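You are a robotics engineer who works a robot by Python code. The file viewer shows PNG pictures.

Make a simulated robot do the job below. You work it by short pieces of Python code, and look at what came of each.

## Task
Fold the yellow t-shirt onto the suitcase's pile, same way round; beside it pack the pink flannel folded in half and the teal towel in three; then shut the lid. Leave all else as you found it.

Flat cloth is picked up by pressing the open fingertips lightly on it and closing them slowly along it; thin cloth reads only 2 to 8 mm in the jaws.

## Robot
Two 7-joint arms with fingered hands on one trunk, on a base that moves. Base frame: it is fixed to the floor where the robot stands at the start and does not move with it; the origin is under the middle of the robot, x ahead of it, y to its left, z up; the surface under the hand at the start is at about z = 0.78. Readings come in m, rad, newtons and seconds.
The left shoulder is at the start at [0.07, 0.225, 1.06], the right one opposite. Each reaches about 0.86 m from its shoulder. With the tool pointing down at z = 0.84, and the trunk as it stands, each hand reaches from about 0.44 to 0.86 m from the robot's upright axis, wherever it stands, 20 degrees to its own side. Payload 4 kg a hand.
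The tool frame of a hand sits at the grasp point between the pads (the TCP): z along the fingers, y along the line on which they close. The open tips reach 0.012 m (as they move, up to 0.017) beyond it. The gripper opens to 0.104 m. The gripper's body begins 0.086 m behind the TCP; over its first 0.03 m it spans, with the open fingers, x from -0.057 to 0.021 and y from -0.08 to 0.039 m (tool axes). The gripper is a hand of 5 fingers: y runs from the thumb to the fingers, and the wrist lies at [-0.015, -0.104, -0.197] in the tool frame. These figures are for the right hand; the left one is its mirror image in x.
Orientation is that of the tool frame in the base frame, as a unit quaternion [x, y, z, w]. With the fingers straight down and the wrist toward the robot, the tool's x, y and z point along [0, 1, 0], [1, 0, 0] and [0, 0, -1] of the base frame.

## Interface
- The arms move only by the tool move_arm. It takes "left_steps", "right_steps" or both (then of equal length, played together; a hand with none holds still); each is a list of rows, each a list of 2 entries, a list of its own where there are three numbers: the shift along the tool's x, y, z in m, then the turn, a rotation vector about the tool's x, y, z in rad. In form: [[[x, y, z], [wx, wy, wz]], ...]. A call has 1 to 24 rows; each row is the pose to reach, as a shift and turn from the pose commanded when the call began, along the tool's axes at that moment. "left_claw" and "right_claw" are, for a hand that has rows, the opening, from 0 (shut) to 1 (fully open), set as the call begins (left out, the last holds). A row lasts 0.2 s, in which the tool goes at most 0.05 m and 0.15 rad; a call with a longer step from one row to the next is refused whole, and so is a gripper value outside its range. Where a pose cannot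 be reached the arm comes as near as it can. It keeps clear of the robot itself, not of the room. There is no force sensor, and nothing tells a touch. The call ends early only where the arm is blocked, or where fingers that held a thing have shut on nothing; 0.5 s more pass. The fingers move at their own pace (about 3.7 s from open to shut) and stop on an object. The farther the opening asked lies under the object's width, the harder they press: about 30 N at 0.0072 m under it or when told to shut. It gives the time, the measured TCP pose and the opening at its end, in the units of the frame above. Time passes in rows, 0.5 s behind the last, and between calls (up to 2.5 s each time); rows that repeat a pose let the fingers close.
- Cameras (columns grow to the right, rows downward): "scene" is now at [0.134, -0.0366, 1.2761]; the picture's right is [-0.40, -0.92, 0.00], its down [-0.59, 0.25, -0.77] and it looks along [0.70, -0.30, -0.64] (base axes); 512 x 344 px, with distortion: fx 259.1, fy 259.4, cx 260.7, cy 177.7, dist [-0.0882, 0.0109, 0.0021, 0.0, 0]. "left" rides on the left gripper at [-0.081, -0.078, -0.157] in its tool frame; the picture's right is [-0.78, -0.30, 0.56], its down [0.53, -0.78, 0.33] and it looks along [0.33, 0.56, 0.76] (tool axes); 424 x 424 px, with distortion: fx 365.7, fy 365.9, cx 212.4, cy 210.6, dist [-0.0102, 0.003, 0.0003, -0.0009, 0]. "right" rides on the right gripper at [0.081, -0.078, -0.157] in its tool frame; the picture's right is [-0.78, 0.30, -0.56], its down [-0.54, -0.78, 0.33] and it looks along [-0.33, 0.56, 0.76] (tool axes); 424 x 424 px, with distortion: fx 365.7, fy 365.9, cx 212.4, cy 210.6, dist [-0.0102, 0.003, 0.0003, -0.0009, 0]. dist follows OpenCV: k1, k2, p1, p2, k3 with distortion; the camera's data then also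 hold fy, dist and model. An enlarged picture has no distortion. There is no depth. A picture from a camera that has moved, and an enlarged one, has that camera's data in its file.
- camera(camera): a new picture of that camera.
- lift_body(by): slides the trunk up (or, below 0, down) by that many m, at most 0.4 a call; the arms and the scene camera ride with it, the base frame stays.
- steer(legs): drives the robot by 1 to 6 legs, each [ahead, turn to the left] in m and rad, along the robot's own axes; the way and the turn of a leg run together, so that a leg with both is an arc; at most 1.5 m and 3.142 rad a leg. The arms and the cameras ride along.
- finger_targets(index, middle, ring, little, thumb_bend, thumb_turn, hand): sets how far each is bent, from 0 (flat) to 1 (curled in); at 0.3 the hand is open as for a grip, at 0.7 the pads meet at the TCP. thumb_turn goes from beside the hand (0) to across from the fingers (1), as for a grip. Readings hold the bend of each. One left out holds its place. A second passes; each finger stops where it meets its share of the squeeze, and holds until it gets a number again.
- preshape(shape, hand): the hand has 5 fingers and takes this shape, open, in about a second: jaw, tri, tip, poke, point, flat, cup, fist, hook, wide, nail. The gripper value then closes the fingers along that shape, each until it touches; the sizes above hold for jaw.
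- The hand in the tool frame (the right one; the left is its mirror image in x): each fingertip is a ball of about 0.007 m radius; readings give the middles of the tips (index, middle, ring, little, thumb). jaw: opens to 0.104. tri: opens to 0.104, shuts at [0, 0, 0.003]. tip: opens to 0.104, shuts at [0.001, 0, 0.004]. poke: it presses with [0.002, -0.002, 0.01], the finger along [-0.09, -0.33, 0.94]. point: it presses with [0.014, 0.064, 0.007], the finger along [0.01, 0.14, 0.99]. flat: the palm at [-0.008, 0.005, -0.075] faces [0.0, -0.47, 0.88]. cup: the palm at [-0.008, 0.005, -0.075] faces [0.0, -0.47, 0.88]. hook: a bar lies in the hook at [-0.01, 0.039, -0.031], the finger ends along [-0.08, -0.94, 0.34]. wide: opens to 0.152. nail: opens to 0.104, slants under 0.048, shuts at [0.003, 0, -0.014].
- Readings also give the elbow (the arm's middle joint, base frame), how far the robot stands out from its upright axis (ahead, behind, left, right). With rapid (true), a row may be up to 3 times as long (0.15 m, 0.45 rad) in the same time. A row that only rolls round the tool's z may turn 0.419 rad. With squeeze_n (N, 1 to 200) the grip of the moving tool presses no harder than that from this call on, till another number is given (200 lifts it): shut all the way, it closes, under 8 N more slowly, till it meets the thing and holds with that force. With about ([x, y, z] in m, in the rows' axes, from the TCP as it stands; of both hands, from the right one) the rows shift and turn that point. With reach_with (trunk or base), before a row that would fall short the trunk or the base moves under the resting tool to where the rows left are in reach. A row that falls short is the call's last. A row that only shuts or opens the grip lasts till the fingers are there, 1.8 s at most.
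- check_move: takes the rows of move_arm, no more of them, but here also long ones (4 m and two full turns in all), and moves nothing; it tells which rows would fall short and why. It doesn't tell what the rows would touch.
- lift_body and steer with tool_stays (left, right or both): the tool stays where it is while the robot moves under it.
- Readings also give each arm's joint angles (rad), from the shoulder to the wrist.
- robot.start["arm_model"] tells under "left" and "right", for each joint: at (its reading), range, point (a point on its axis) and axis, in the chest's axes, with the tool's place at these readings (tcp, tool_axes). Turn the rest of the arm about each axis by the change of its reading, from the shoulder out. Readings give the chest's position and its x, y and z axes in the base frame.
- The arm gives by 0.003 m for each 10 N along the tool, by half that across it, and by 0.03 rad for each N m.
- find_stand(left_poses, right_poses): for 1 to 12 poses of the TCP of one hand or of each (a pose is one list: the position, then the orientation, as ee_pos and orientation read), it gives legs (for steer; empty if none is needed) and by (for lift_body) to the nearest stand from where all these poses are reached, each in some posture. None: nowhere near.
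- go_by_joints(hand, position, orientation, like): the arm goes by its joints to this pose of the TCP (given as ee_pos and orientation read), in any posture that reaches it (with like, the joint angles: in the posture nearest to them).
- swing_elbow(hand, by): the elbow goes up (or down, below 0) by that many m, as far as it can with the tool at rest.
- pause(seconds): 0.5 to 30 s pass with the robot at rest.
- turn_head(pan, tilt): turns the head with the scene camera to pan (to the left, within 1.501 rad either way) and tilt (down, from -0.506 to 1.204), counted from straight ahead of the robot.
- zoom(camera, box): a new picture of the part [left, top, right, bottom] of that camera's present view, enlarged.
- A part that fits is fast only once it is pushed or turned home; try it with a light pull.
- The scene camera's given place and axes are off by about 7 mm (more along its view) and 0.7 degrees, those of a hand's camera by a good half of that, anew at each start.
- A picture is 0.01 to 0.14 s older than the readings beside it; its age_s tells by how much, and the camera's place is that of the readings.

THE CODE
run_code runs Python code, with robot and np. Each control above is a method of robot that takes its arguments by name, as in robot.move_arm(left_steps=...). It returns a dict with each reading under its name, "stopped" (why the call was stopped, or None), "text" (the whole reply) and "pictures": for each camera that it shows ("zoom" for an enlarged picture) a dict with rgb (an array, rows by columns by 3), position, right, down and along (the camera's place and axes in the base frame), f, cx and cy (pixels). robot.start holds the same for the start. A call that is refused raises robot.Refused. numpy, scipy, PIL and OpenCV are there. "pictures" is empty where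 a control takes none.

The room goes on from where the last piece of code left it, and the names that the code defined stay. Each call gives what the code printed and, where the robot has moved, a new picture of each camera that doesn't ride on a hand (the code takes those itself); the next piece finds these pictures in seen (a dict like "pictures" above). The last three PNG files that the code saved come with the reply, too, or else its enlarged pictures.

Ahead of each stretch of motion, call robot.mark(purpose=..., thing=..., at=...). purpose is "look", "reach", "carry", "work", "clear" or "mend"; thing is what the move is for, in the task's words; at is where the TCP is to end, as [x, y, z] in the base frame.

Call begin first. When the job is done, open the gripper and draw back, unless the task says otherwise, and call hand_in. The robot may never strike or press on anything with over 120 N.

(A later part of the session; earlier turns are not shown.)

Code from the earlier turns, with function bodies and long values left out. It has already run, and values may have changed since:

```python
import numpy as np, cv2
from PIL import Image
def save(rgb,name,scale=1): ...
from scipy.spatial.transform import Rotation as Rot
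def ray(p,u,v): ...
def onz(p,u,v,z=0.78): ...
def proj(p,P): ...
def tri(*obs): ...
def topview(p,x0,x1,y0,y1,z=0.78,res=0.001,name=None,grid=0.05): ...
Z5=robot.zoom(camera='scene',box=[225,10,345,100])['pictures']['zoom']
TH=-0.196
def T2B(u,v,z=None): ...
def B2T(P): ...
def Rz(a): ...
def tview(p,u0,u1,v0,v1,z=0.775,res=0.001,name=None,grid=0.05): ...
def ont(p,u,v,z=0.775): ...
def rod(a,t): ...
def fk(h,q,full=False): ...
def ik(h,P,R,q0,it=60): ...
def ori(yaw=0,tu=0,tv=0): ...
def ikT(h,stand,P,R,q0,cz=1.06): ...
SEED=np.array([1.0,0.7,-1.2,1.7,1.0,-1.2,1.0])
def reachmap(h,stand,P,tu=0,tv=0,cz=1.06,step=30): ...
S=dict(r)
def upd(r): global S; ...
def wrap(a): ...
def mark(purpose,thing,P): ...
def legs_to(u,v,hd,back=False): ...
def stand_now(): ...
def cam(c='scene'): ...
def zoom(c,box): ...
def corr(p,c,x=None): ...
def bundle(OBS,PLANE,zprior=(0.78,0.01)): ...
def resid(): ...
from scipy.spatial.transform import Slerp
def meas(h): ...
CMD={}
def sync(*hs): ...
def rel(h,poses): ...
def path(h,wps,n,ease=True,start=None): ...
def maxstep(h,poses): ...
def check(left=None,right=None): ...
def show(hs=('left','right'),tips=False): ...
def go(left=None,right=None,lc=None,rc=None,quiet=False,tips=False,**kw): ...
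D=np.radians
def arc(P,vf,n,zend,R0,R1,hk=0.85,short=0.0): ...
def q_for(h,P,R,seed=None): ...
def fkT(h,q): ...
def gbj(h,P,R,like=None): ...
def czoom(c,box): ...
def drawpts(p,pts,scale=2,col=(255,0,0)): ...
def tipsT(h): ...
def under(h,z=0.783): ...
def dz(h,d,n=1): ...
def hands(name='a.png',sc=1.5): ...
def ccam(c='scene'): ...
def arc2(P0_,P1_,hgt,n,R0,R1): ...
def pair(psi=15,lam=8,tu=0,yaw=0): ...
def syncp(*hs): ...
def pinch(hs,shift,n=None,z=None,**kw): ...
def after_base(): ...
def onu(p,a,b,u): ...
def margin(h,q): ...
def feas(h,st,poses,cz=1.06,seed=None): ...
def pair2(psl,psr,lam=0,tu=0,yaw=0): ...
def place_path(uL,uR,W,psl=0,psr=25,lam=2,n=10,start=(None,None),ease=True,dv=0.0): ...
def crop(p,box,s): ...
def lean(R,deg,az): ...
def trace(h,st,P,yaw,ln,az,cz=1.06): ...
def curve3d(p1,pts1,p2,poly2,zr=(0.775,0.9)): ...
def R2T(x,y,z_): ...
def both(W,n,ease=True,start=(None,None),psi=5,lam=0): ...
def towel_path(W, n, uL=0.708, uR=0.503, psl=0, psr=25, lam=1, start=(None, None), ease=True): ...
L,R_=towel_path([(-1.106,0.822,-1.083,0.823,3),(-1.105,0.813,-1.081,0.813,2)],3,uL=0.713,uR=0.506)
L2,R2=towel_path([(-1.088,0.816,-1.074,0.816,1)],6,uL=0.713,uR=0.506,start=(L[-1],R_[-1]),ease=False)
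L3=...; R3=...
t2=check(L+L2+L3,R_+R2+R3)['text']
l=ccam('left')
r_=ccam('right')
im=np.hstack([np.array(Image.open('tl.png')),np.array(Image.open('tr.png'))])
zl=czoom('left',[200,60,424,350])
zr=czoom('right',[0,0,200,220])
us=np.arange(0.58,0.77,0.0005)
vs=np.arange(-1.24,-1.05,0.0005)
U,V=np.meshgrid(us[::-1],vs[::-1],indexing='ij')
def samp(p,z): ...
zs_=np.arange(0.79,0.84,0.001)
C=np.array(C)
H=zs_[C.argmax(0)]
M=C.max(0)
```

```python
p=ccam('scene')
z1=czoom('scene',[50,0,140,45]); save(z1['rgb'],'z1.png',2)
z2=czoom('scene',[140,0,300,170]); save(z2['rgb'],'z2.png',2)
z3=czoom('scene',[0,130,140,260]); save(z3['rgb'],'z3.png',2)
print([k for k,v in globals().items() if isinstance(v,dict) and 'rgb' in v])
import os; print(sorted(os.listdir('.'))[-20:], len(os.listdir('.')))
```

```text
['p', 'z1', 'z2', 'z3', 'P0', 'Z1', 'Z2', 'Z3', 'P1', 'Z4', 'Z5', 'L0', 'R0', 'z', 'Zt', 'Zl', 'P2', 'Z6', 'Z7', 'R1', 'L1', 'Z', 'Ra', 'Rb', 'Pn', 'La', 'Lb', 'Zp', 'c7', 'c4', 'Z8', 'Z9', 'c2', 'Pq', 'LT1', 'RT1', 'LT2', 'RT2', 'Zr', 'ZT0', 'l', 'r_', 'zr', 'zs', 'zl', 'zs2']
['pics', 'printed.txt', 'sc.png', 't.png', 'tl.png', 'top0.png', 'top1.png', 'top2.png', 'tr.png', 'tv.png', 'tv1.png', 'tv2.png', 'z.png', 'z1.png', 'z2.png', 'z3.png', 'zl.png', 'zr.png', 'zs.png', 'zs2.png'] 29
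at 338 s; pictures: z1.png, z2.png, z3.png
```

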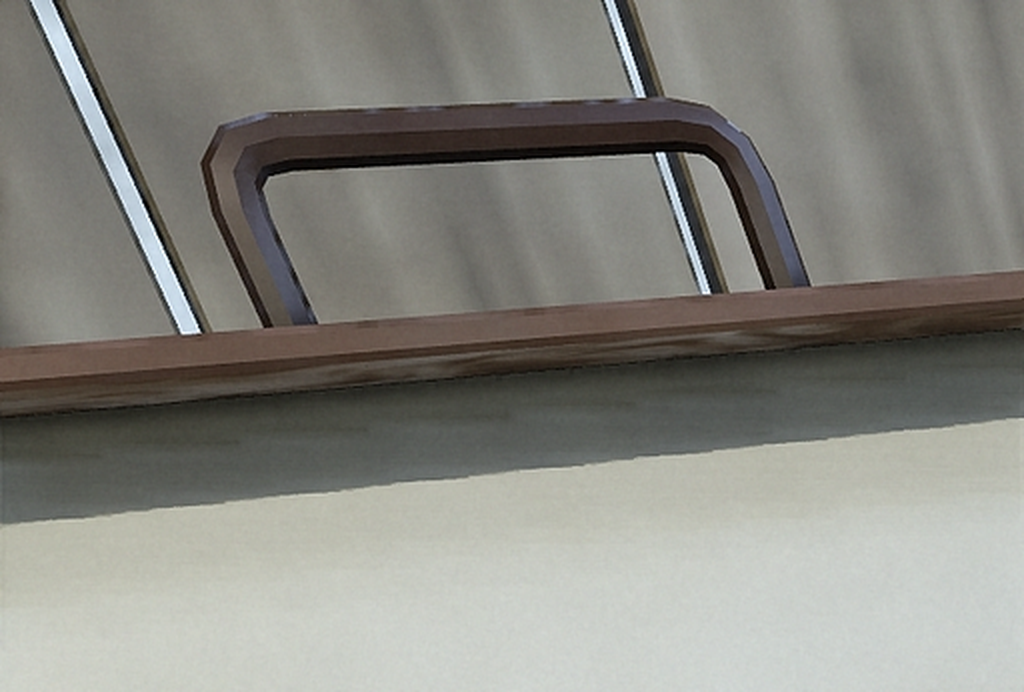

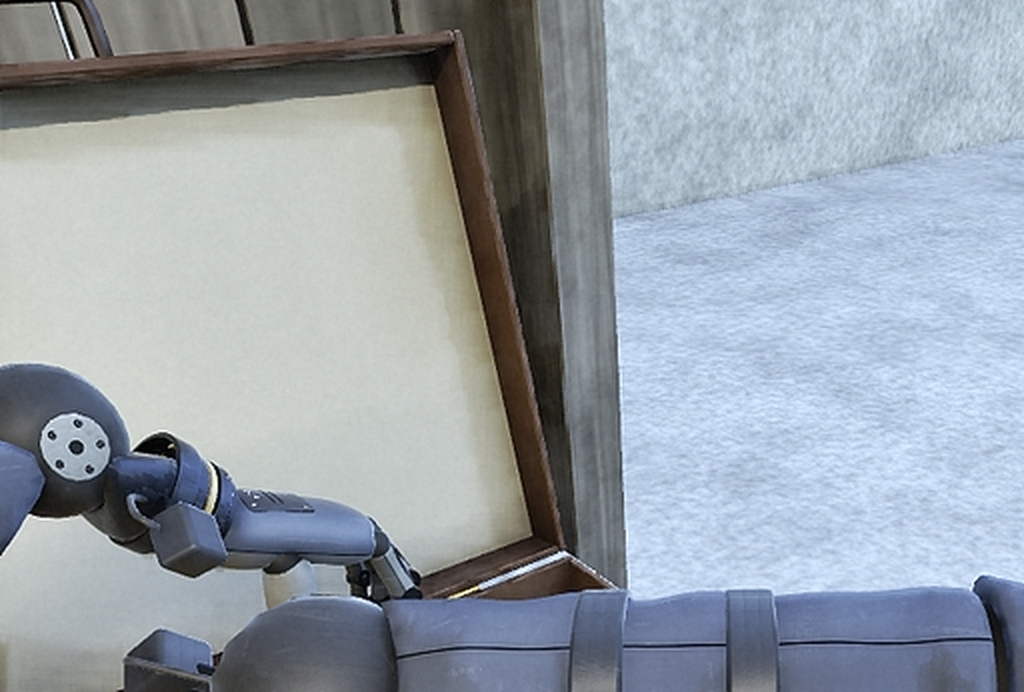

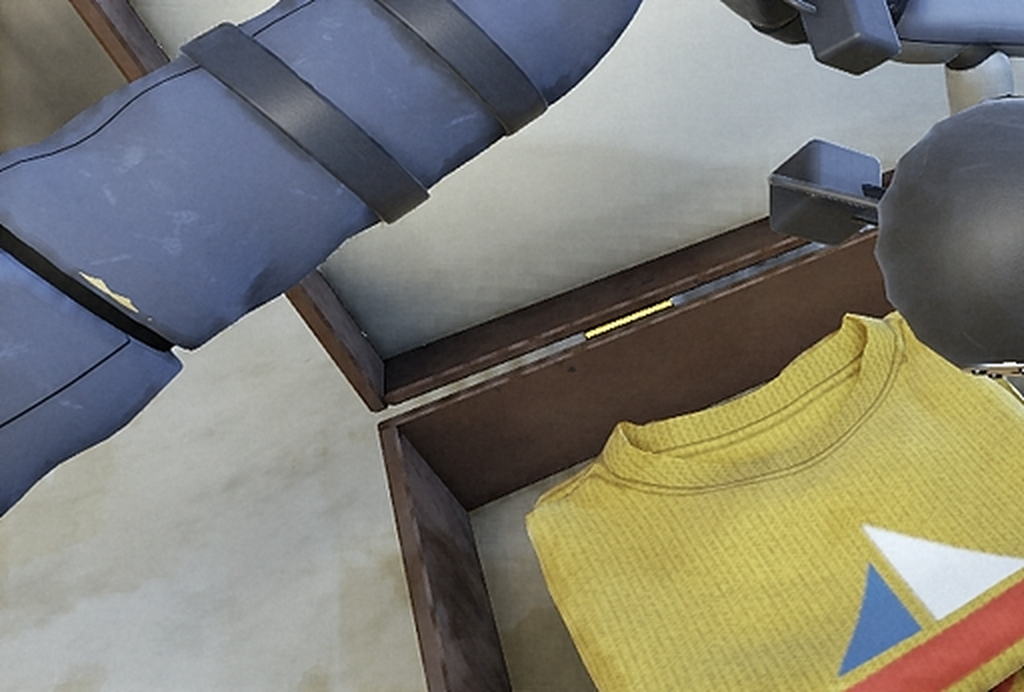

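```python
def rayT(p,px,py):
    o,d=ray(p,px,py); return B2T(o),B2T(d)
def onv(p,px,py,v):
    o,d=rayT(p,px,py); return o+d*(v-o[1])/d[1]
for n_,px,v in [('top rim',(458,30),-1.282),('bottom rim',(562,548),-1.282),('inner back top',(434,82),-1.276),('inner back bottom',(533,535),-1.276),('box back corner',(566,556),-1.282)]:
    print(n_,onv(z2,px[0]/2,px[1]/2,v))
print('left lid bottom',onv(z3,372/2,411/2,-0.743),'box',onv(z3,379/2,424/2,-0.743),'hinge',ont(z3,630/2,319/2,0.849))
names=['P0','P1','P2','Pn','Pq','Z1','Z2','Z3','Z4','Z5','Z6','Z7','Z8','Z9','Zt','Zl']
ims=[cv2.resize(globals()[k]['rgb'],(384,258)) for k in names]
for k,im in zip(names,ims): cv2.putText(im,k,(5,20),0,0.7,(255,0,0),2)
save(np.vstack([np.hstack(ims[i:i+4]) for i in range(0,16,4)]),'all.png')
print(os.listdir('pics')[:10],len(os.listdir('pics')))
```

```text
top rim [ 0.8733 -1.282   1.2115]
bottom rim [ 0.8028 -1.282   0.8533]
inner back top [ 0.9049 -1.276   1.18  ]
inner back bottom [ 0.8384 -1.276   0.8526]
box back corner [ 0.7975 -1.282   0.8478]
left lid bottom [ 0.8331 -0.743   0.8369] box [ 0.8277 -0.743   0.8322] hinge [ 0.8066 -0.8555  0.849 ]
['011_zoom.png', '001_scene.png', '221_right.png', '308_scene.json', '298_zoom.json', '178_left.png', '482_zoom.json', '477_zoom.json', '090_zoom.json', '297_scene.json'] 656
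at 338 s; pictures: all.png
```

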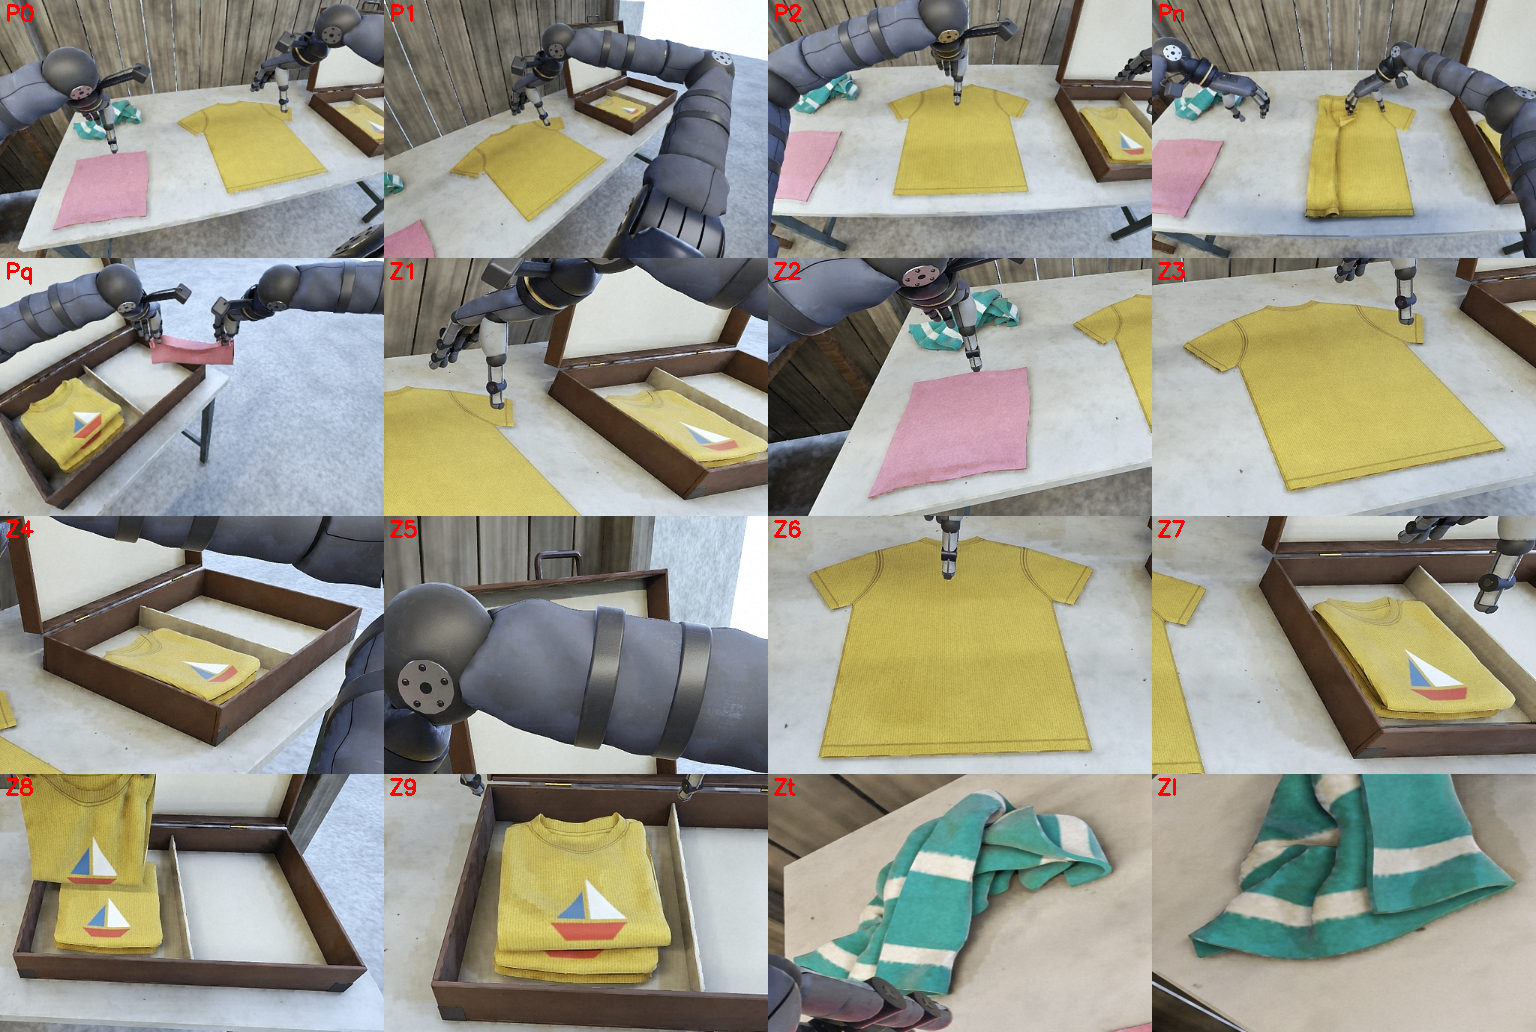

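```python
save(Z5['rgb'][:172,128:448],'z5.png',4)
print(B2T(Z5['position']),B2T(z1['position']))
```

```text
[ 0.1153 -0.0591  1.2851] [ 0.1756 -0.8881  1.281 ]
at 338 s; pictures: z5.png
```

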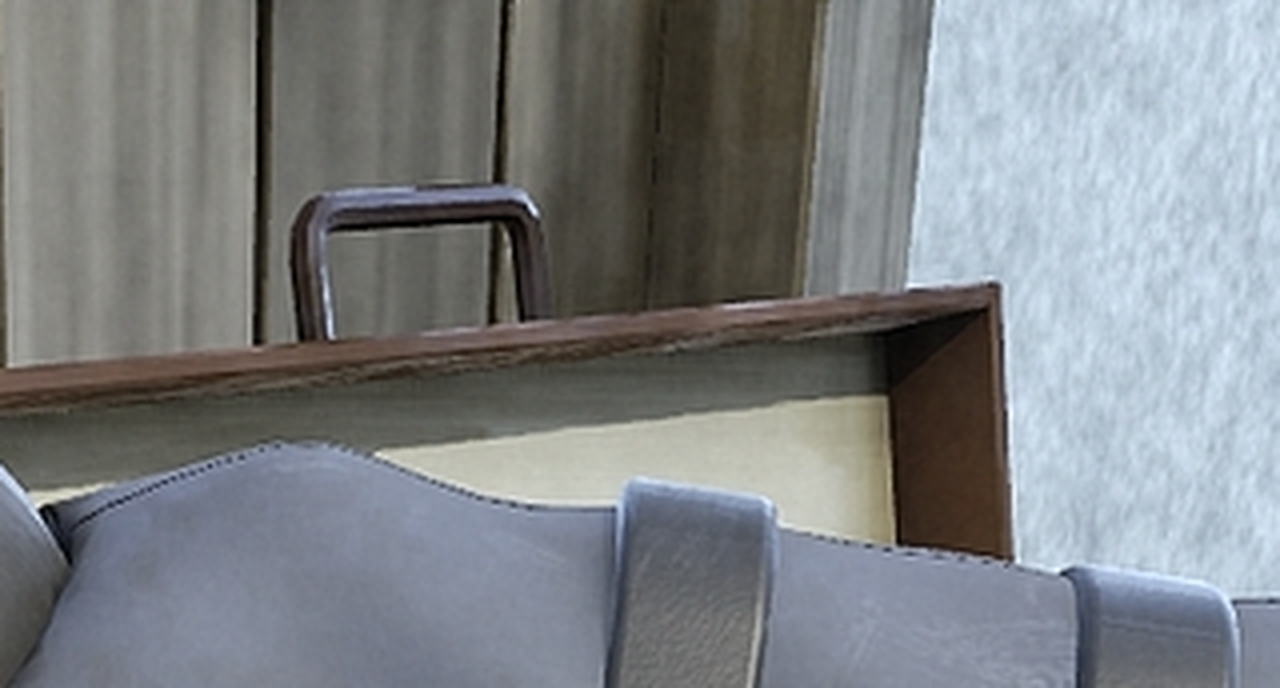

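```python
def T(*o):
    X,e=tri(*o); return np.round(B2T(X),4),np.round(e,4)
f5=lambda x,y:(Z5,128+x/4,y/4)
print('lid corner',T(f5(1000,284),(z2,458/2,30/2)))
print('handle L',T(f5(312,212),(z1,238/2,150/2)))
print('handle R',T(f5(522,205),(z1,722/2,130/2)))
print('leg L',T(f5(317,340),(z1,288/2,325/2)))
print('leg R',T(f5(535,320),(z1,786/2,288/2)))
X=np.array(T(f5(312,212),(z1,238/2,150/2))[0])
for px in [(470,104),(470,160),(470,312),(470,340)]: print(px,onu(z1,px[0]/2,px[1]/2,X[0]))
print(robot.start['arm_model']['right'])
```

```text
lid corner (array([ 0.9159, -1.3061,  1.205 ]), array([0.0023, 0.0023]))
handle L (array([ 0.9369, -0.9766,  1.2355]), array([0.0025, 0.0025]))
handle R (array([ 0.9385, -1.0736,  1.2345]), array([0.0027, 0.0027]))
leg L (array([ 0.9293, -0.9713,  1.2048]), array([0.0029, 0.0029]))
leg R (array([ 0.9325, -1.0752,  1.2044]), array([0.0024, 0.0024]))
(470, 104) [ 0.9369 -1.0235  1.244 ]
(470, 160) [ 0.9369 -1.0194  1.2342]
(470, 312) [ 0.9369 -1.0079  1.2067]
(470, 340) [ 0.9369 -1.0058  1.2014]
{'at': [0.12462, 1.92091, 0.19146, 2.0073, 1.71496, -1.12818, 0.52883], 'range': [[-1.15192, 2.96706], [-0.40143, 2.56563], [-2.56563, 2.56563], [0.03491, 2.51327], [-2.86234, 2.86234], [-2.00713, 2.00713], [-3.00197, 3.00197]], 'point': [[0.0699, -0.1549, 0.0], [0.0699, -0.2249, 0.0001], [0.0657, -0.3179, 0.0338], [0.0749, -0.5336, 0.1184], [0.1695, -0.5048, 0.1397], [0.3552, -0.4086, 0.1666], [0.3882, -0.4085, 0.1227]], 'axis': [[0.0, -1.0, 0.0001], [-0.9922, 0.0, -0.1244], [-0.0427, -0.9393, 0.3405], [-0.3035, 0.3368, 0.8913], [0.8807, 0.4563, 0.1275], [0.4036, -0.8634, 0.3026], [0.6014, 0.001, -0.799]], 'slides': [False, False, False, False, False, False, False], 'tcp': [0.4595, -0.3934, -0.0307], 'tool_axes': [[-0.0006, 1.0, 0.0009], [1.0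, 0.0006, -0.0005], [-0.0005, 0.0009, -1.0]]}
at 338 s; pictures: none, as the robot has not moved
```

```python
print(SEED)
HG=np.array([0.805,0.85]); VH=-1.0125
def lidposes(B0,t0,t1,n=12,Bend=None):
    r=np.hypot(*(np.array(B0)-HG)); a0=np.arctan2(B0[1]-HG[1],-(B0[0]-HG[0])); a1=np.arcsin(0.02/r)
    return [(np.array([HG[0]-r*np.cos(a),VH,HG[1]+r*np.sin(a)]),ori(0,D(t),0)) for a,t in zip(np.linspace(a0,a1,n),np.linspace(t0,t1,n))]
st=stand_now()
for hd in (-30,-15,0,15):
  for cz in (1.06,1.16,1.26,1.36):
    row=[]
    for t0,t1 in ((25,50),(40,50),(40,40),(55,35)):
        f=feas('right',(st[0],st[1],D(hd)),lidposes((0.91,1.237),t0,t1),cz)
        if f is None: row.append('      no           ')
        else:
            m,o=f; dmin=min(np.hypot(*(x[2][:2]-st[:2])) for x in o)
            row.append('m%.2f q4 %.2f-%.2f w%.2f'%(m,min(x[0][3] for x in o),max(x[0][3] for x in o),dmin))
    print(hd,cz,' | '.join(row))
print(S['text'][-420:])
```

```text
[ 1.   0.7 -1.2  1.7  1.  -1.2  1. ]
-30 1.06       no            |       no            |       no            |       no           
-30 1.16       no            |       no            |       no            |       no           
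-30 1.26       no            |       no            |       no            |       no           
-30 1.36       no            |       no            |       no            |       no           
-15 1.06       no            |       no            |       no            |       no           
-15 1.16       no            |       no            |       no            |       no           
-15 1.26       no            |       no            |       no            |       no           
-15 1.36       no            | m0.13 q4 0.66-2.38 w0.25 | m0.10 q4 0.66-2.41 w0.26 | m0.11 q4 0.75-2.40 w0.26
0 1.06       no            |       no            |       no            |       no           
0 1.16       no            |       no            |       no            |       no           
0 1.26       no            |       no            |       no            |       no           
0 1.36       no            |       no            |       no            |       no           
15 1.06       no            |       no            |       no            |       no           
15 1.16       no            |       no            |       no            |       no           
15 1.26       no            |       no            |       no            |       no           
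15 1.36       no            |       no            |       no            |       no           
085]
left joints allow a turn about the tool's z of: [1.571, -3.491]
right joints allow a turn about the tool's z of: [0.349, -2.967]
trunk travel left (down, up): [-0.552, 0.388]
robot x, y, heading: [-0.084, -0.7974, -1.078]
stands out: [0.68, 0.27, 0.58, 0.31]
chest position: [-0.0803, -0.7973, 1.0565]
chest axes: [[0.4717, -0.8818, -0.0001], [0.8818, 0.4717, 0.0], [0.0, -0.0001, 1.0]]
head pan, tilt: [0.202, 0.7]
at 338 s; pictures: none, as the robot has not moved
```

```python
import time,itertools
t00=time.time(); res=[]
def evalst(h,s,cz,t0,t1):
    f=feas(h,s,lidposes((0.91,1.237),t0,t1,9),cz)
    if f is None: return None
    m,o=f; dmin=min(np.hypot(*(x[2][:2]-s[:2])) for x in o)
    return (round(m,2),h,tuple(np.round(s,2)),cz,t0,t1,round(min(x[0][3] for x in o),2),round(max(x[0][3] for x in o),2),round(dmin,2))
for hd in (-50.6,-35,-20):
  for cz in (1.06,1.18,1.3):
    for t0,t1 in ((25,50),(40,40),(40,25),(30,30),(55,35)):
        for h in ('left','right'):
            e=evalst(h,np.array([st[0],st[1],D(hd)]),cz,t0,t1)
            if e: print(e)
print(time.time()-t00)
```

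```text
(np.float64(0.03), 'left', (np.float64(0.08), np.float64(-0.8), np.float64(-0.88)), 1.3, 55, 35, np.float64(1.53), np.float64(2.29), np.float64(0.24))
(np.float64(0.04), 'left', (np.float64(0.08), np.float64(-0.8), np.float64(-0.61)), 1.06, 40, 25, np.float64(0.68), np.float64(2.13), np.float64(0.25))
(np.float64(0.03), 'left', (np.float64(0.08), np.float64(-0.8), np.float64(-0.61)), 1.06, 55, 35, np.float64(0.98), np.float64(2.12), np.float64(0.24))
(np.float64(0.04), 'left', (np.float64(0.08), np.float64(-0.8), np.float64(-0.61)), 1.18, 40, 25, np.float64(1.03), np.float64(2.13), np.float64(0.25))
(np.float64(0.03), 'left', (np.float64(0.08), np.float64(-0.8), np.float64(-0.61)), 1.3, 40, 25, np.float64(1.15), np.float64(2.1), np.float64(0.25))
(np.float64(0.03), 'left', (np.float64(0.08), np.float64(-0.8), np.float64(-0.61)), 1.3, 30, 30, np.float64(1.04), np.float64(2.1), np.float64(0.24))
(np.float64(0.04), 'left', (np.float64(0.08), np.float64(-0.8), np.float64(-0.61)), 1.3, 55, 35, np.float64(1.21), np.float64(2.07), np.float64(0.24))
(np.float64(0.04), 'left', (np.float64(0.08), np.float64(-0.8), np.float64(-0.35)), 1.3, 40, 40, np.float64(0.64), np.float64(1.89), np.float64(0.23))
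(np.float64(0.05), 'right', (np.float64(0.08), np.float64(-0.8), np.float64(-0.35)), 1.3, 40, 40, np.float64(0.32), np.float64(2.46), np.float64(0.26))
(np.float64(0.04), 'left', (np.float64(0.08), np.float64(-0.8), np.float64(-0.35)), 1.3, 55, 35, np.float64(0.76), np.float64(1.88), np.float64(0.24))
(np.float64(0.05), 'right', (np.float64(0.08), np.float64(-0.8), np.float64(-0.35)), 1.3, 55, 35, np.float64(0.59), np.float64(2.46), np.float64(0.26))
1.3941144943237305
at 338 s; pictures: none, as the robot has not moved
```

```python
for hd,cz in ((0,1.36),(0,1.26)):
    q=SEED.copy(); s=(st[0],st[1],D(hd))
    for P,R in lidposes((0.91,1.237),40,50,9):
        q,e,er=ikT('right',s,P,R,q,cz); pts=fk('right',q,True)[2]@Rz(s[2]).T+[s[0],s[1],cz]
        print(np.round(P,2),np.round(q,2),round(e,3),round(er,3),np.round(pts[3],2),np.round(pts[5],2),round(np.linalg.norm(pts[5]-pts[1]),3))
    print()
```

```text
[ 0.91 -1.01  1.24] [ 1.26  0.52 -1.11  1.15  0.24 -0.66  0.97] 0.0 0.0 [ 0.43 -1.17  1.28] [ 0.7  -1.03  1.32] 0.558
[ 0.82 -1.01  1.25] [ 1.15  0.73 -1.06  1.63  0.17 -0.9   1.08] 0.0 0.0 [ 0.39 -1.23  1.26] [ 0.61 -1.03  1.33] 0.468
[ 0.73 -1.01  1.24] [ 1.02  0.9  -1.03  2.01  0.09 -1.06  1.2 ] 0.0 0.0 [ 0.34 -1.27  1.26] [ 0.52 -1.03  1.32] 0.378
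[ 0.65 -1.01  1.22] [ 0.85  1.04 -1.03  2.3  -0.08 -1.18  1.34] 0.0 0.0 [ 0.29 -1.3   1.25] [ 0.44 -1.03  1.29] 0.298
[ 0.57 -1.01  1.17] [ 0.59  1.14 -1.06  2.48 -0.39 -1.24  1.48] 0.004 0.002 [ 0.24 -1.31  1.24] [ 0.36 -1.03  1.24] 0.245
[ 0.5  -1.01  1.11] [ 0.33  1.17 -1.22  2.48 -0.86 -1.29  1.69] 0.01 0.015 [ 0.2  -1.32  1.22] [ 0.29 -1.03  1.16] 0.245
[ 0.45 -1.01  1.04] [ 0.12  1.13 -1.33  2.37 -1.19 -1.35  1.84] 0.0 0.0 [ 0.17 -1.31  1.2 ] [ 0.24 -1.03  1.1 ] 0.278
[ 0.42 -1.01  0.96] [-0.    1.   -1.38  2.1  -1.41 -1.37  2.03] 0.0 0.0 [ 0.15 -1.29  1.17] [ 0.2  -1.03  1.01] 0.355
[ 0.4  -1.01  0.87] [-0.04  0.84 -1.39  1.73 -1.53 -1.39  2.24] 0.0 0.0 [ 0.14 -1.25  1.12] [ 0.19 -1.03  0.92] 0.445

[ 0.91 -1.01  1.24] [ 1.44  0.51 -1.09  1.14  0.45 -0.77  0.8 ] 0.0 0.0 [ 0.44 -1.17  1.23] [ 0.7  -1.03  1.32] 0.56
[ 0.82 -1.01  1.25] [ 1.37  0.72 -1.05  1.61  0.4  -1.    0.94] 0.0 0.0 [ 0.4  -1.23  1.22] [ 0.61 -1.03  1.33] 0.472
[ 0.73 -1.01  1.24] [ 1.29  0.89 -1.02  2.    0.35 -1.17  1.07] 0.0 0.0 [ 0.36 -1.27  1.21] [ 0.52 -1.03  1.32] 0.381
[ 0.65 -1.01  1.22] [ 1.17  1.05 -1.01  2.33  0.27 -1.29  1.22] 0.0 0.0 [ 0.32 -1.3   1.2 ] [ 0.44 -1.03  1.29] 0.29
[ 0.57 -1.01  1.17] [ 1.41  1.2  -1.48  2.48  0.09 -1.28  1.51] 0.033 0.022 [ 0.28 -1.32  1.24] [ 0.39 -1.03  1.24] 0.245
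[ 0.5  -1.01  1.11] [ 1.19  1.22 -1.84  2.48 -0.61 -1.34  1.84] 0.073 0.08 [ 0.27 -1.33  1.21] [ 0.34 -1.04  1.12] 0.245
[ 0.45 -1.01  1.04] [ 0.6   1.19 -1.74  2.48 -1.13 -1.5   1.86] 0.044 0.09 [ 0.22 -1.32  1.14] [ 0.25 -1.03  1.04] 0.245
[ 0.42 -1.01  0.96] [ 0.41  1.16 -1.78  2.45 -1.27 -1.56  1.88] 0.0 0.0 [ 0.2  -1.32  1.12] [ 0.2  -1.03  1.01] 0.256
[ 0.4  -1.01  0.87] [ 0.27  1.02 -1.75  2.13 -1.38 -1.58  2.05] 0.0 0.0 [ 0.19 -1.29  1.08] [ 0.19 -1.03  0.92] 0.346
at 338 s; pictures: none, as the robot has not moved
```

```python
res=[]
for d in (0.06,0.10,0.14,0.18):
  for hd in (-30,-15,0,15):
    dth=D(hd)-st[2]; ch=-d*np.sinc(dth/2/np.pi); am=st[2]+dth/2
    s=np.array([st[0]+ch*np.cos(am),st[1]+ch*np.sin(am),D(hd)])
    for cz in (1.06,1.2,1.3,1.4):
      for t0,t1 in ((30,50),(45,50),(45,35),(60,45)):
        e=evalst('right',s,cz,t0,t1)
        if e: res.append((e[0],d,hd,cz,t0,t1,e[6],e[7],e[8],np.round(s[:2],3)))
res.sort(key=lambda x:-x[0])
for x in res[:25]: print([float(y) if np.ndim(y)==0 else y for y in x])
```

```text
[0.31, 0.14, 15.0, 1.4, 60.0, 45.0, 0.42, 2.2, 0.36, array([-0.05 , -0.757])]
[0.29, 0.14, 15.0, 1.4, 45.0, 50.0, 0.46, 2.22, 0.36, array([-0.05 , -0.757])]
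[0.25, 0.06, 0.0, 1.4, 60.0, 45.0, 0.72, 2.26, 0.3, array([ 0.024, -0.773])]
[0.24, 0.14, 15.0, 1.4, 45.0, 35.0, 0.46, 2.27, 0.37, array([-0.05 , -0.757])]
[0.23, 0.06, 0.0, 1.4, 45.0, 50.0, 0.74, 2.28, 0.3, array([ 0.024, -0.773])]
[0.23, 0.1, 15.0, 1.4, 60.0, 45.0, 0.86, 2.29, 0.33, array([-0.014, -0.769])]
[0.21, 0.1, 15.0, 1.4, 45.0, 50.0, 0.88, 2.31, 0.33, array([-0.014, -0.769])]
[0.19, 0.06, 0.0, 1.4, 30.0, 50.0, 0.51, 2.32, 0.3, array([ 0.024, -0.773])]
[0.17, 0.06, 0.0, 1.4, 45.0, 35.0, 0.74, 2.34, 0.31, array([ 0.024, -0.773])]
[0.16, 0.1, 15.0, 1.4, 30.0, 50.0, 0.72, 2.35, 0.33, array([-0.014, -0.769])]
[0.15, 0.06, 15.0, 1.4, 60.0, 45.0, 1.13, 2.37, 0.3, array([ 0.022, -0.78 ])]
[0.14, 0.1, 15.0, 1.4, 45.0, 35.0, 0.88, 2.37, 0.34, array([-0.014, -0.769])]
[0.12, 0.06, 15.0, 1.4, 45.0, 50.0, 1.15, 2.4, 0.3, array([ 0.022, -0.78 ])]
[0.12, 0.1, 0.0, 1.3, 60.0, 45.0, 0.46, 2.4, 0.34, array([-0.011, -0.756])]
[0.1, 0.1, 0.0, 1.3, 45.0, 50.0, 0.28, 2.41, 0.34, array([-0.011, -0.756])]
[0.09, 0.14, 15.0, 1.3, 60.0, 45.0, 0.67, 2.43, 0.36, array([-0.05 , -0.757])]
[0.08, 0.06, 15.0, 1.4, 30.0, 50.0, 1.03, 2.43, 0.3, array([ 0.022, -0.78 ])]
[0.07, 0.1, 0.0, 1.3, 45.0, 35.0, 0.28, 2.44, 0.35, array([-0.011, -0.756])]
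[0.07, 0.14, 15.0, 1.3, 45.0, 50.0, 0.58, 2.44, 0.36, array([-0.05 , -0.757])]
[0.05, 0.06, 15.0, 1.4, 45.0, 35.0, 1.15, 2.46, 0.31, array([ 0.022, -0.78 ])]
[0.05, 0.14, 15.0, 1.3, 45.0, 35.0, 0.58, 2.47, 0.37, array([-0.05 , -0.757])]
at 338 s; pictures: none, as the robot has not moved
```

```python
a=czoom('right',[0,55,70,125]); b=czoom('right',[20,130,130,240]); c=czoom('right',[100,260,210,370]); d=czoom('left',[230,270,340,380])
save(np.vstack([np.hstack([a['rgb'],b['rgb']]),np.hstack([c['rgb'],d['rgb']])]),'q.png',1.3)
e=czoom('scene',[215,195,290,255]); save(e['rgb'],'e.png',2)
```

```text
at 338 s; pictures: q.png, e.png
```

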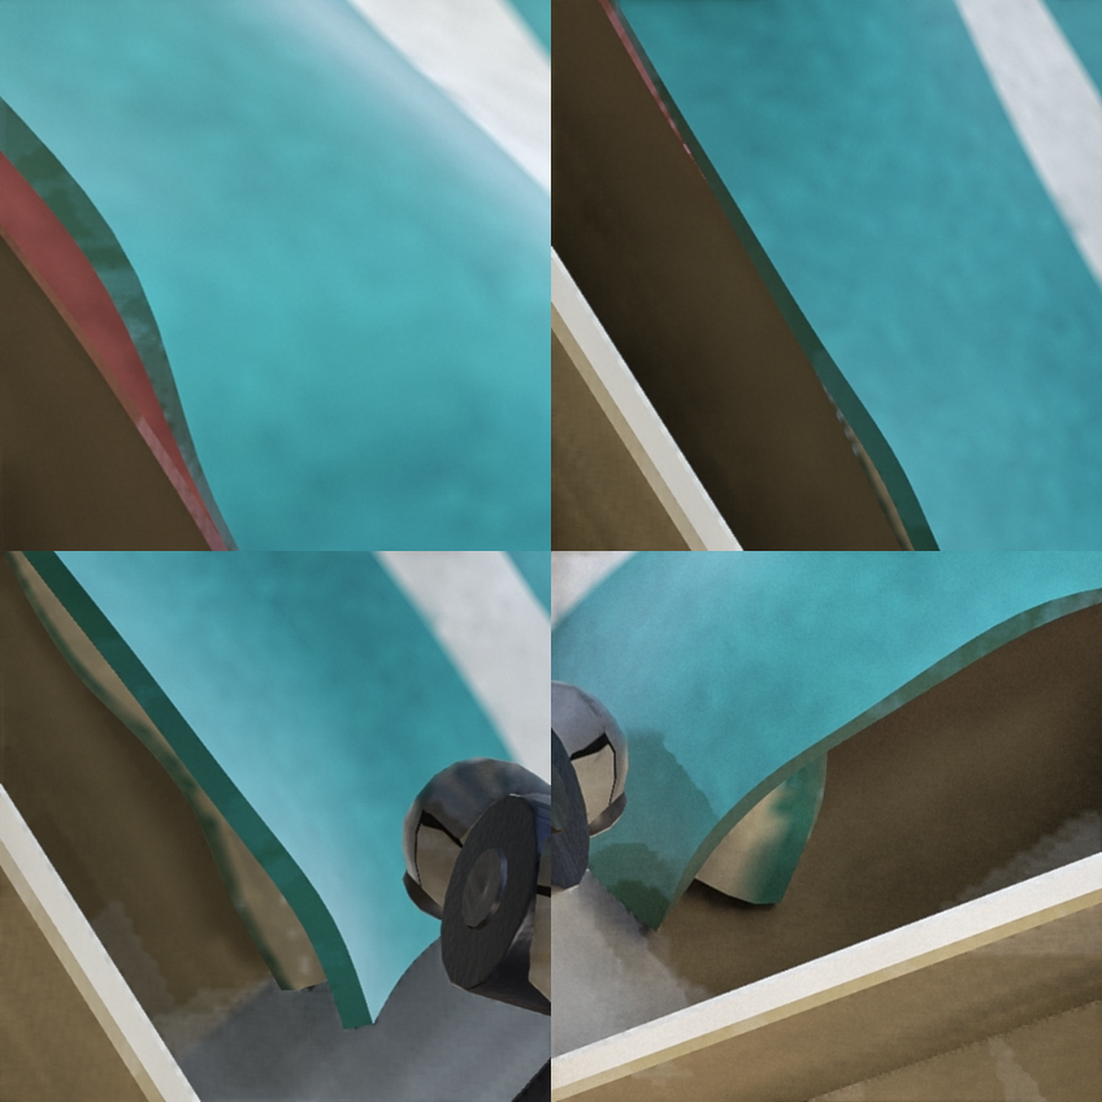

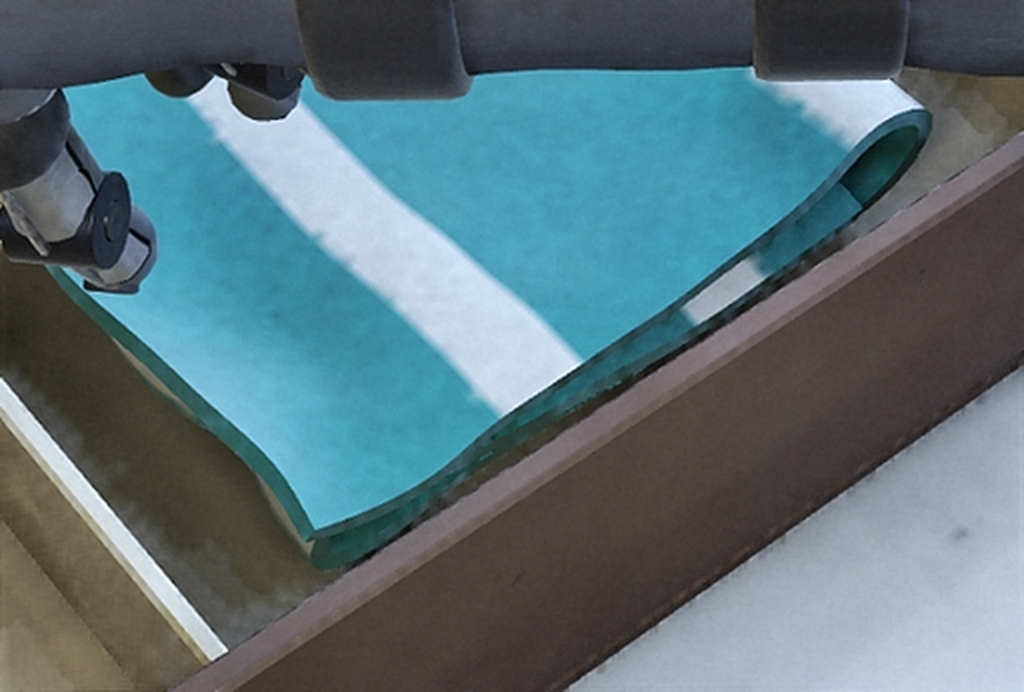

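```python
st=stand_now()
def RF(x,y,z,s=None):
    s=s or stand_now(); c,n=np.cos(s[2]),np.sin(s[2]); return np.array([s[0]+c*x-n*y,s[1]+n*x+c*y,z])
PLp=RF(0.42,0.33,0.96); RLp=Rz(st[2])@ori(D(-10),D(15),0)
PRp=RF(0.58,-0.28,0.97); RRp=Rz(st[2]-D(5))@ori(0,D(45),0)
L=path('left',[((0.69,-1.04,0.93),Slerp([0,1],Rot.from_matrix([CMD['left'][1],RLp]))(0.2).as_matrix()),(PLp,RLp)],13)
R_=path('right',[((0.47,-1.10,0.935),Slerp([0,1],Rot.from_matrix([CMD['right'][1],RRp]))(0.15).as_matrix()),(PRp,RRp)],13)
print(PLp,PRp,maxstep('left',L) if maxstep.__code__.co_argcount==2 else '',maxstep('right',R_) if maxstep.__code__.co_argcount==2 else '')
if 'every row is in reach' in check(L,R_)['text']:
    mark('clear','teal towel',PRp)
    go(L,R_,lc=0.05,rc=0.05)
    z=czoom('scene',[160,130,330,270]); save(z['rgb'],'z.png',2)
    tview(z,0.38,0.86,-1.36,-0.95,0.804,0.0006,'tv2.png')
```

```text
[ 0.598 -0.913  0.96 ] [ 0.228  -1.4237  0.97  ] (np.float64(0.019439950141605298), np.float64(0.047918463658217225)) (np.float64(0.044077847913641215), np.float64(0.0648910326112272))
every row is in reach
left fingertips at the last pose, as now bent (base frame): [[0.411, -1.035, 0.962], [0.427, -1.029, 0.963], [0.442, -1.023, 0.968], [0.455, -1.018, 0.982], [0.403, -0.991, 0.952]]
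right fingertips at the last pose, as now bent (base frame): [[-0.038, -1.453, 0.983], [-0.055, -1.46, 0.983], [-0.093, -1.41, 1.005], [-0.106, -1.41, 1.008], [-0.059, -1.428, 0.953]]
left at [ 0.5989 -0.9131  0.9606] err mm [ 0.8 -0.1  0.6] rot [-0.002  0.001  0.001] open 0.049 q [1.307, 1.756, -1.033, 2.454, 1.255, -0.976, 0.681] elb [ 0.5228 -0.4712  1.078 ]
right at [ 0.2283 -1.4234  0.97  ] err mm [ 0.3  0.3 -0. ] rot [ 0.    -0.002  0.002] open 0.049 q [1.93, 1.223, -2.054, 2.292, 0.059, -1.108, 1.714] elb [-0.2091 -1.2833  1.093 ]
at 341 s; pictures: scene, z.png, tv2.png
```

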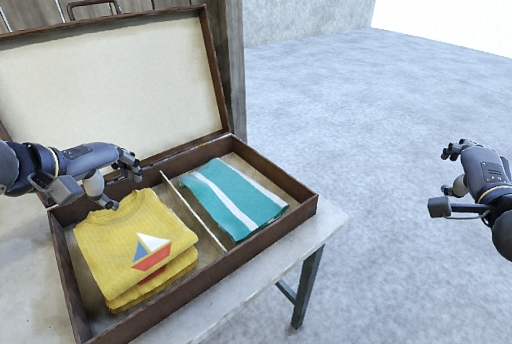

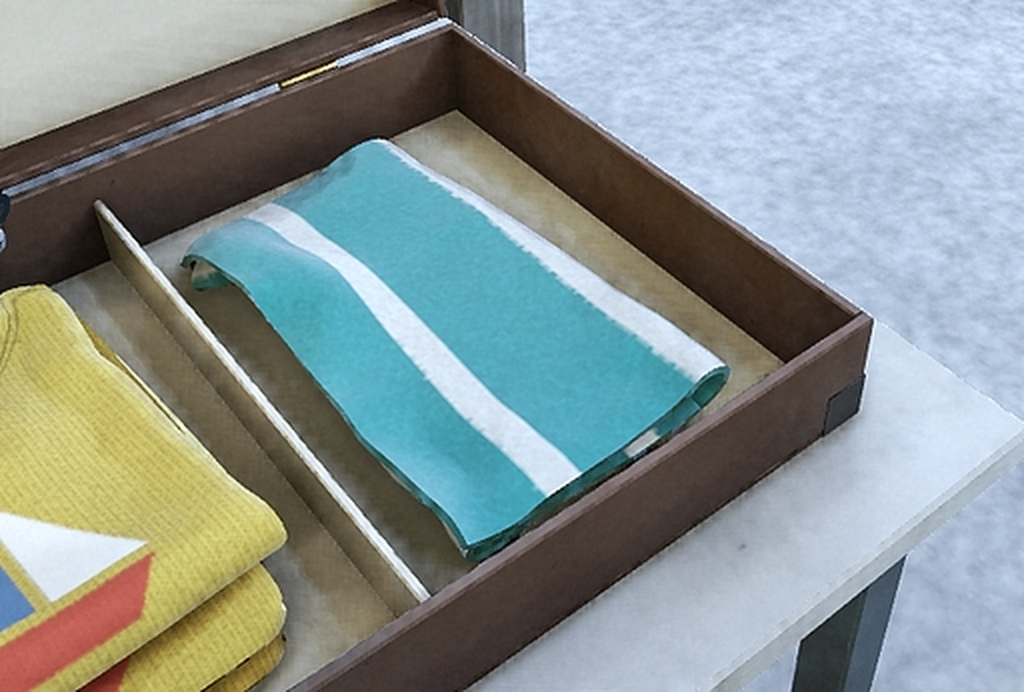

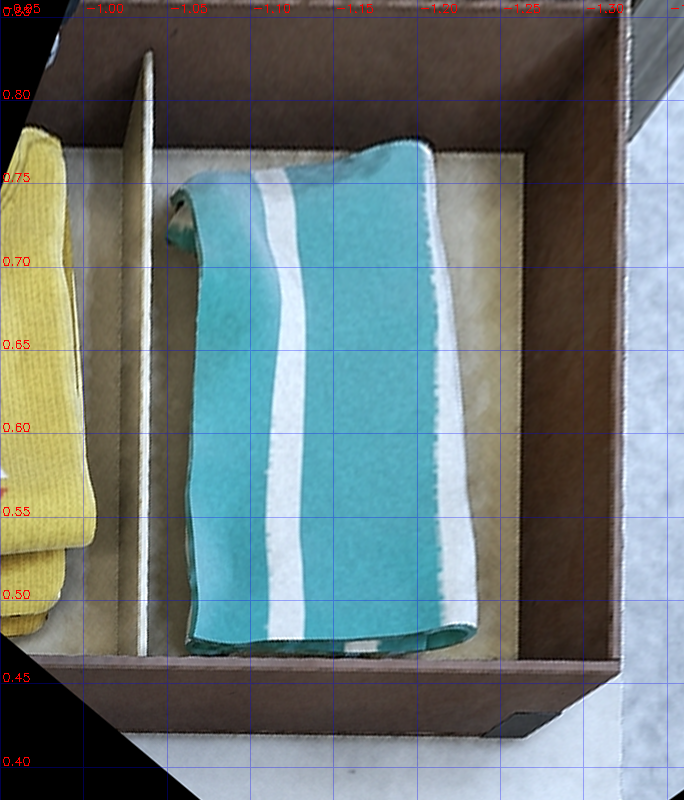

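```python
ZA=z1; ZB=z2; PA=ccam('scene'); ZC=czoom('scene',[0,140,340,344])
mark('reach','suitcase lid',(0.62,-1.0,1.32))
r=upd(robot.lift_body(by=0.35)); print(r['stopped'],S['chest position'])
r=upd(robot.steer(legs=[[-0.07,float(D(5)-stand_now()[2])]])); print(r['stopped'],stand_now())
r=upd(robot.turn_head(pan=-0.3,tilt=0.75)); sync(); show()
p=ccam('scene'); save(p['rgb'],'sc.png',2); r_=ccam('right'); save(r_['rgb'],'r.png',2)
```

```text
None [-0.0801, -0.7975, 1.4069]
None (0.014592550193052944, -0.7718361662159031, 0.10005279742292701)
left at [ 0.399  -0.4012  1.3105] err mm [0. 0. 0.] rot [0. 0. 0.] open 0.049 q [1.316, 1.756, -1.044, 2.456, 1.253, -0.976, 0.679] elb [-0.0105 -0.2192  1.428 ]
right at [ 0.6192 -0.9922  1.3202] err mm [0. 0. 0.] rot [0. 0. 0.] open 0.049 q [1.929, 1.222, -2.053, 2.29, 0.061, -1.11, 1.714] elb [ 0.26   -1.2788  1.444 ]
at 350 s; pictures: scene, sc.png, r.png
```

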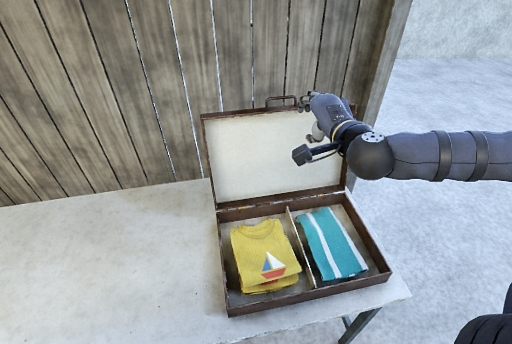

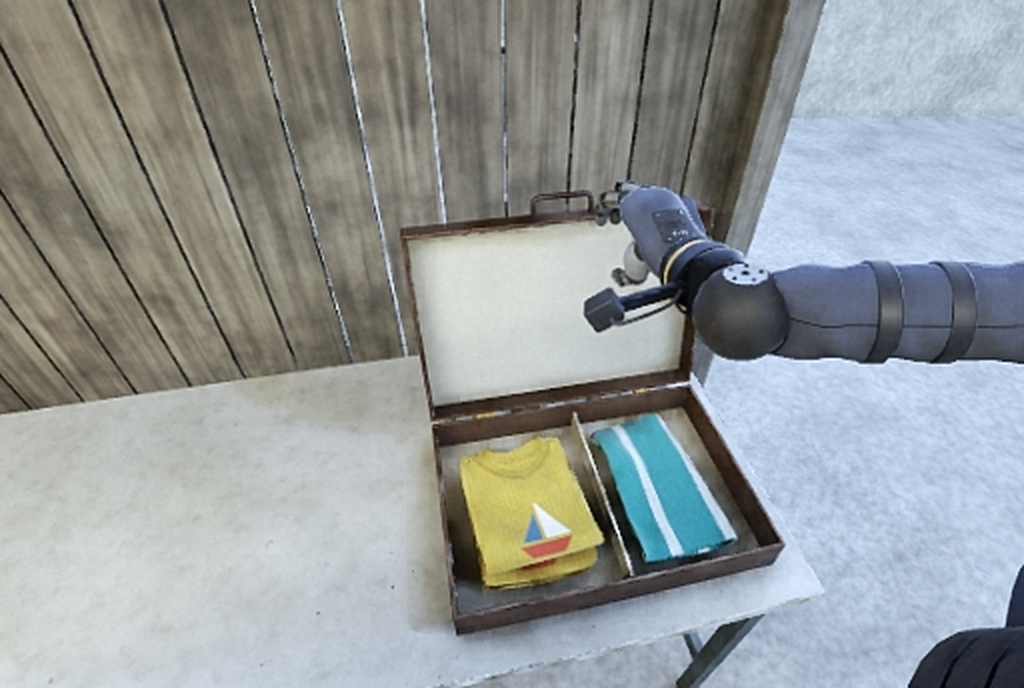

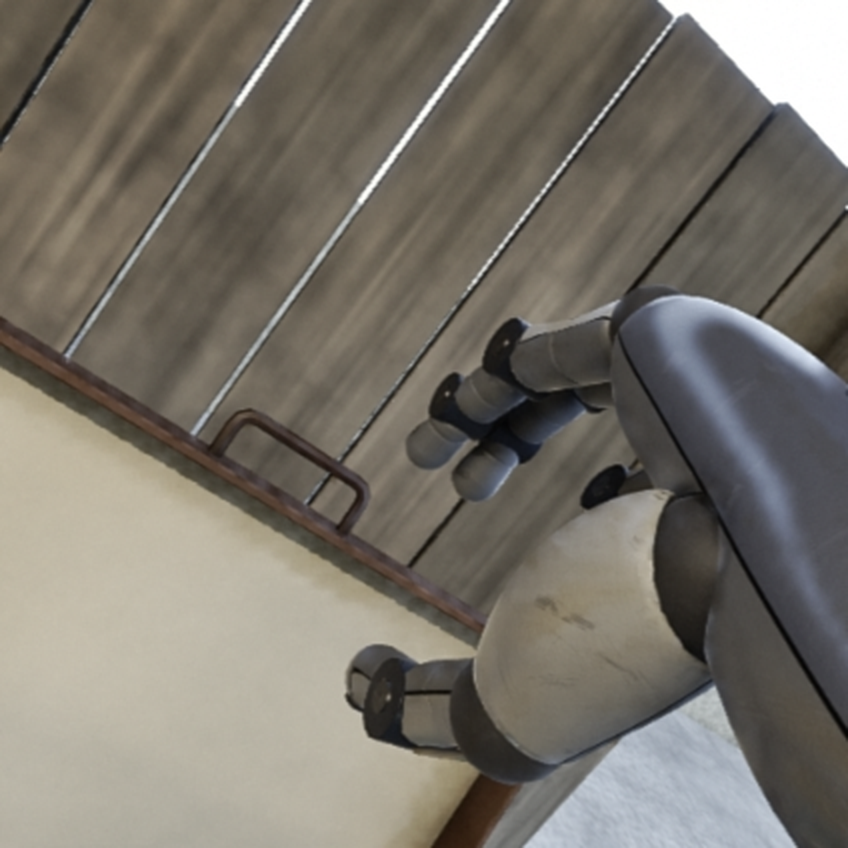

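```python
A=czoom('scene',[250,80,316,124]); save(A['rgb'],'a.png',2)
B=czoom('right',[90,185,200,295]); save(B['rgb'],'b.png',2)
C=czoom('scene',[170,100,410,325]); save(C['rgb'],'c.png',3)
```

```text
at 350 s; pictures: a.png, b.png, c.png
```

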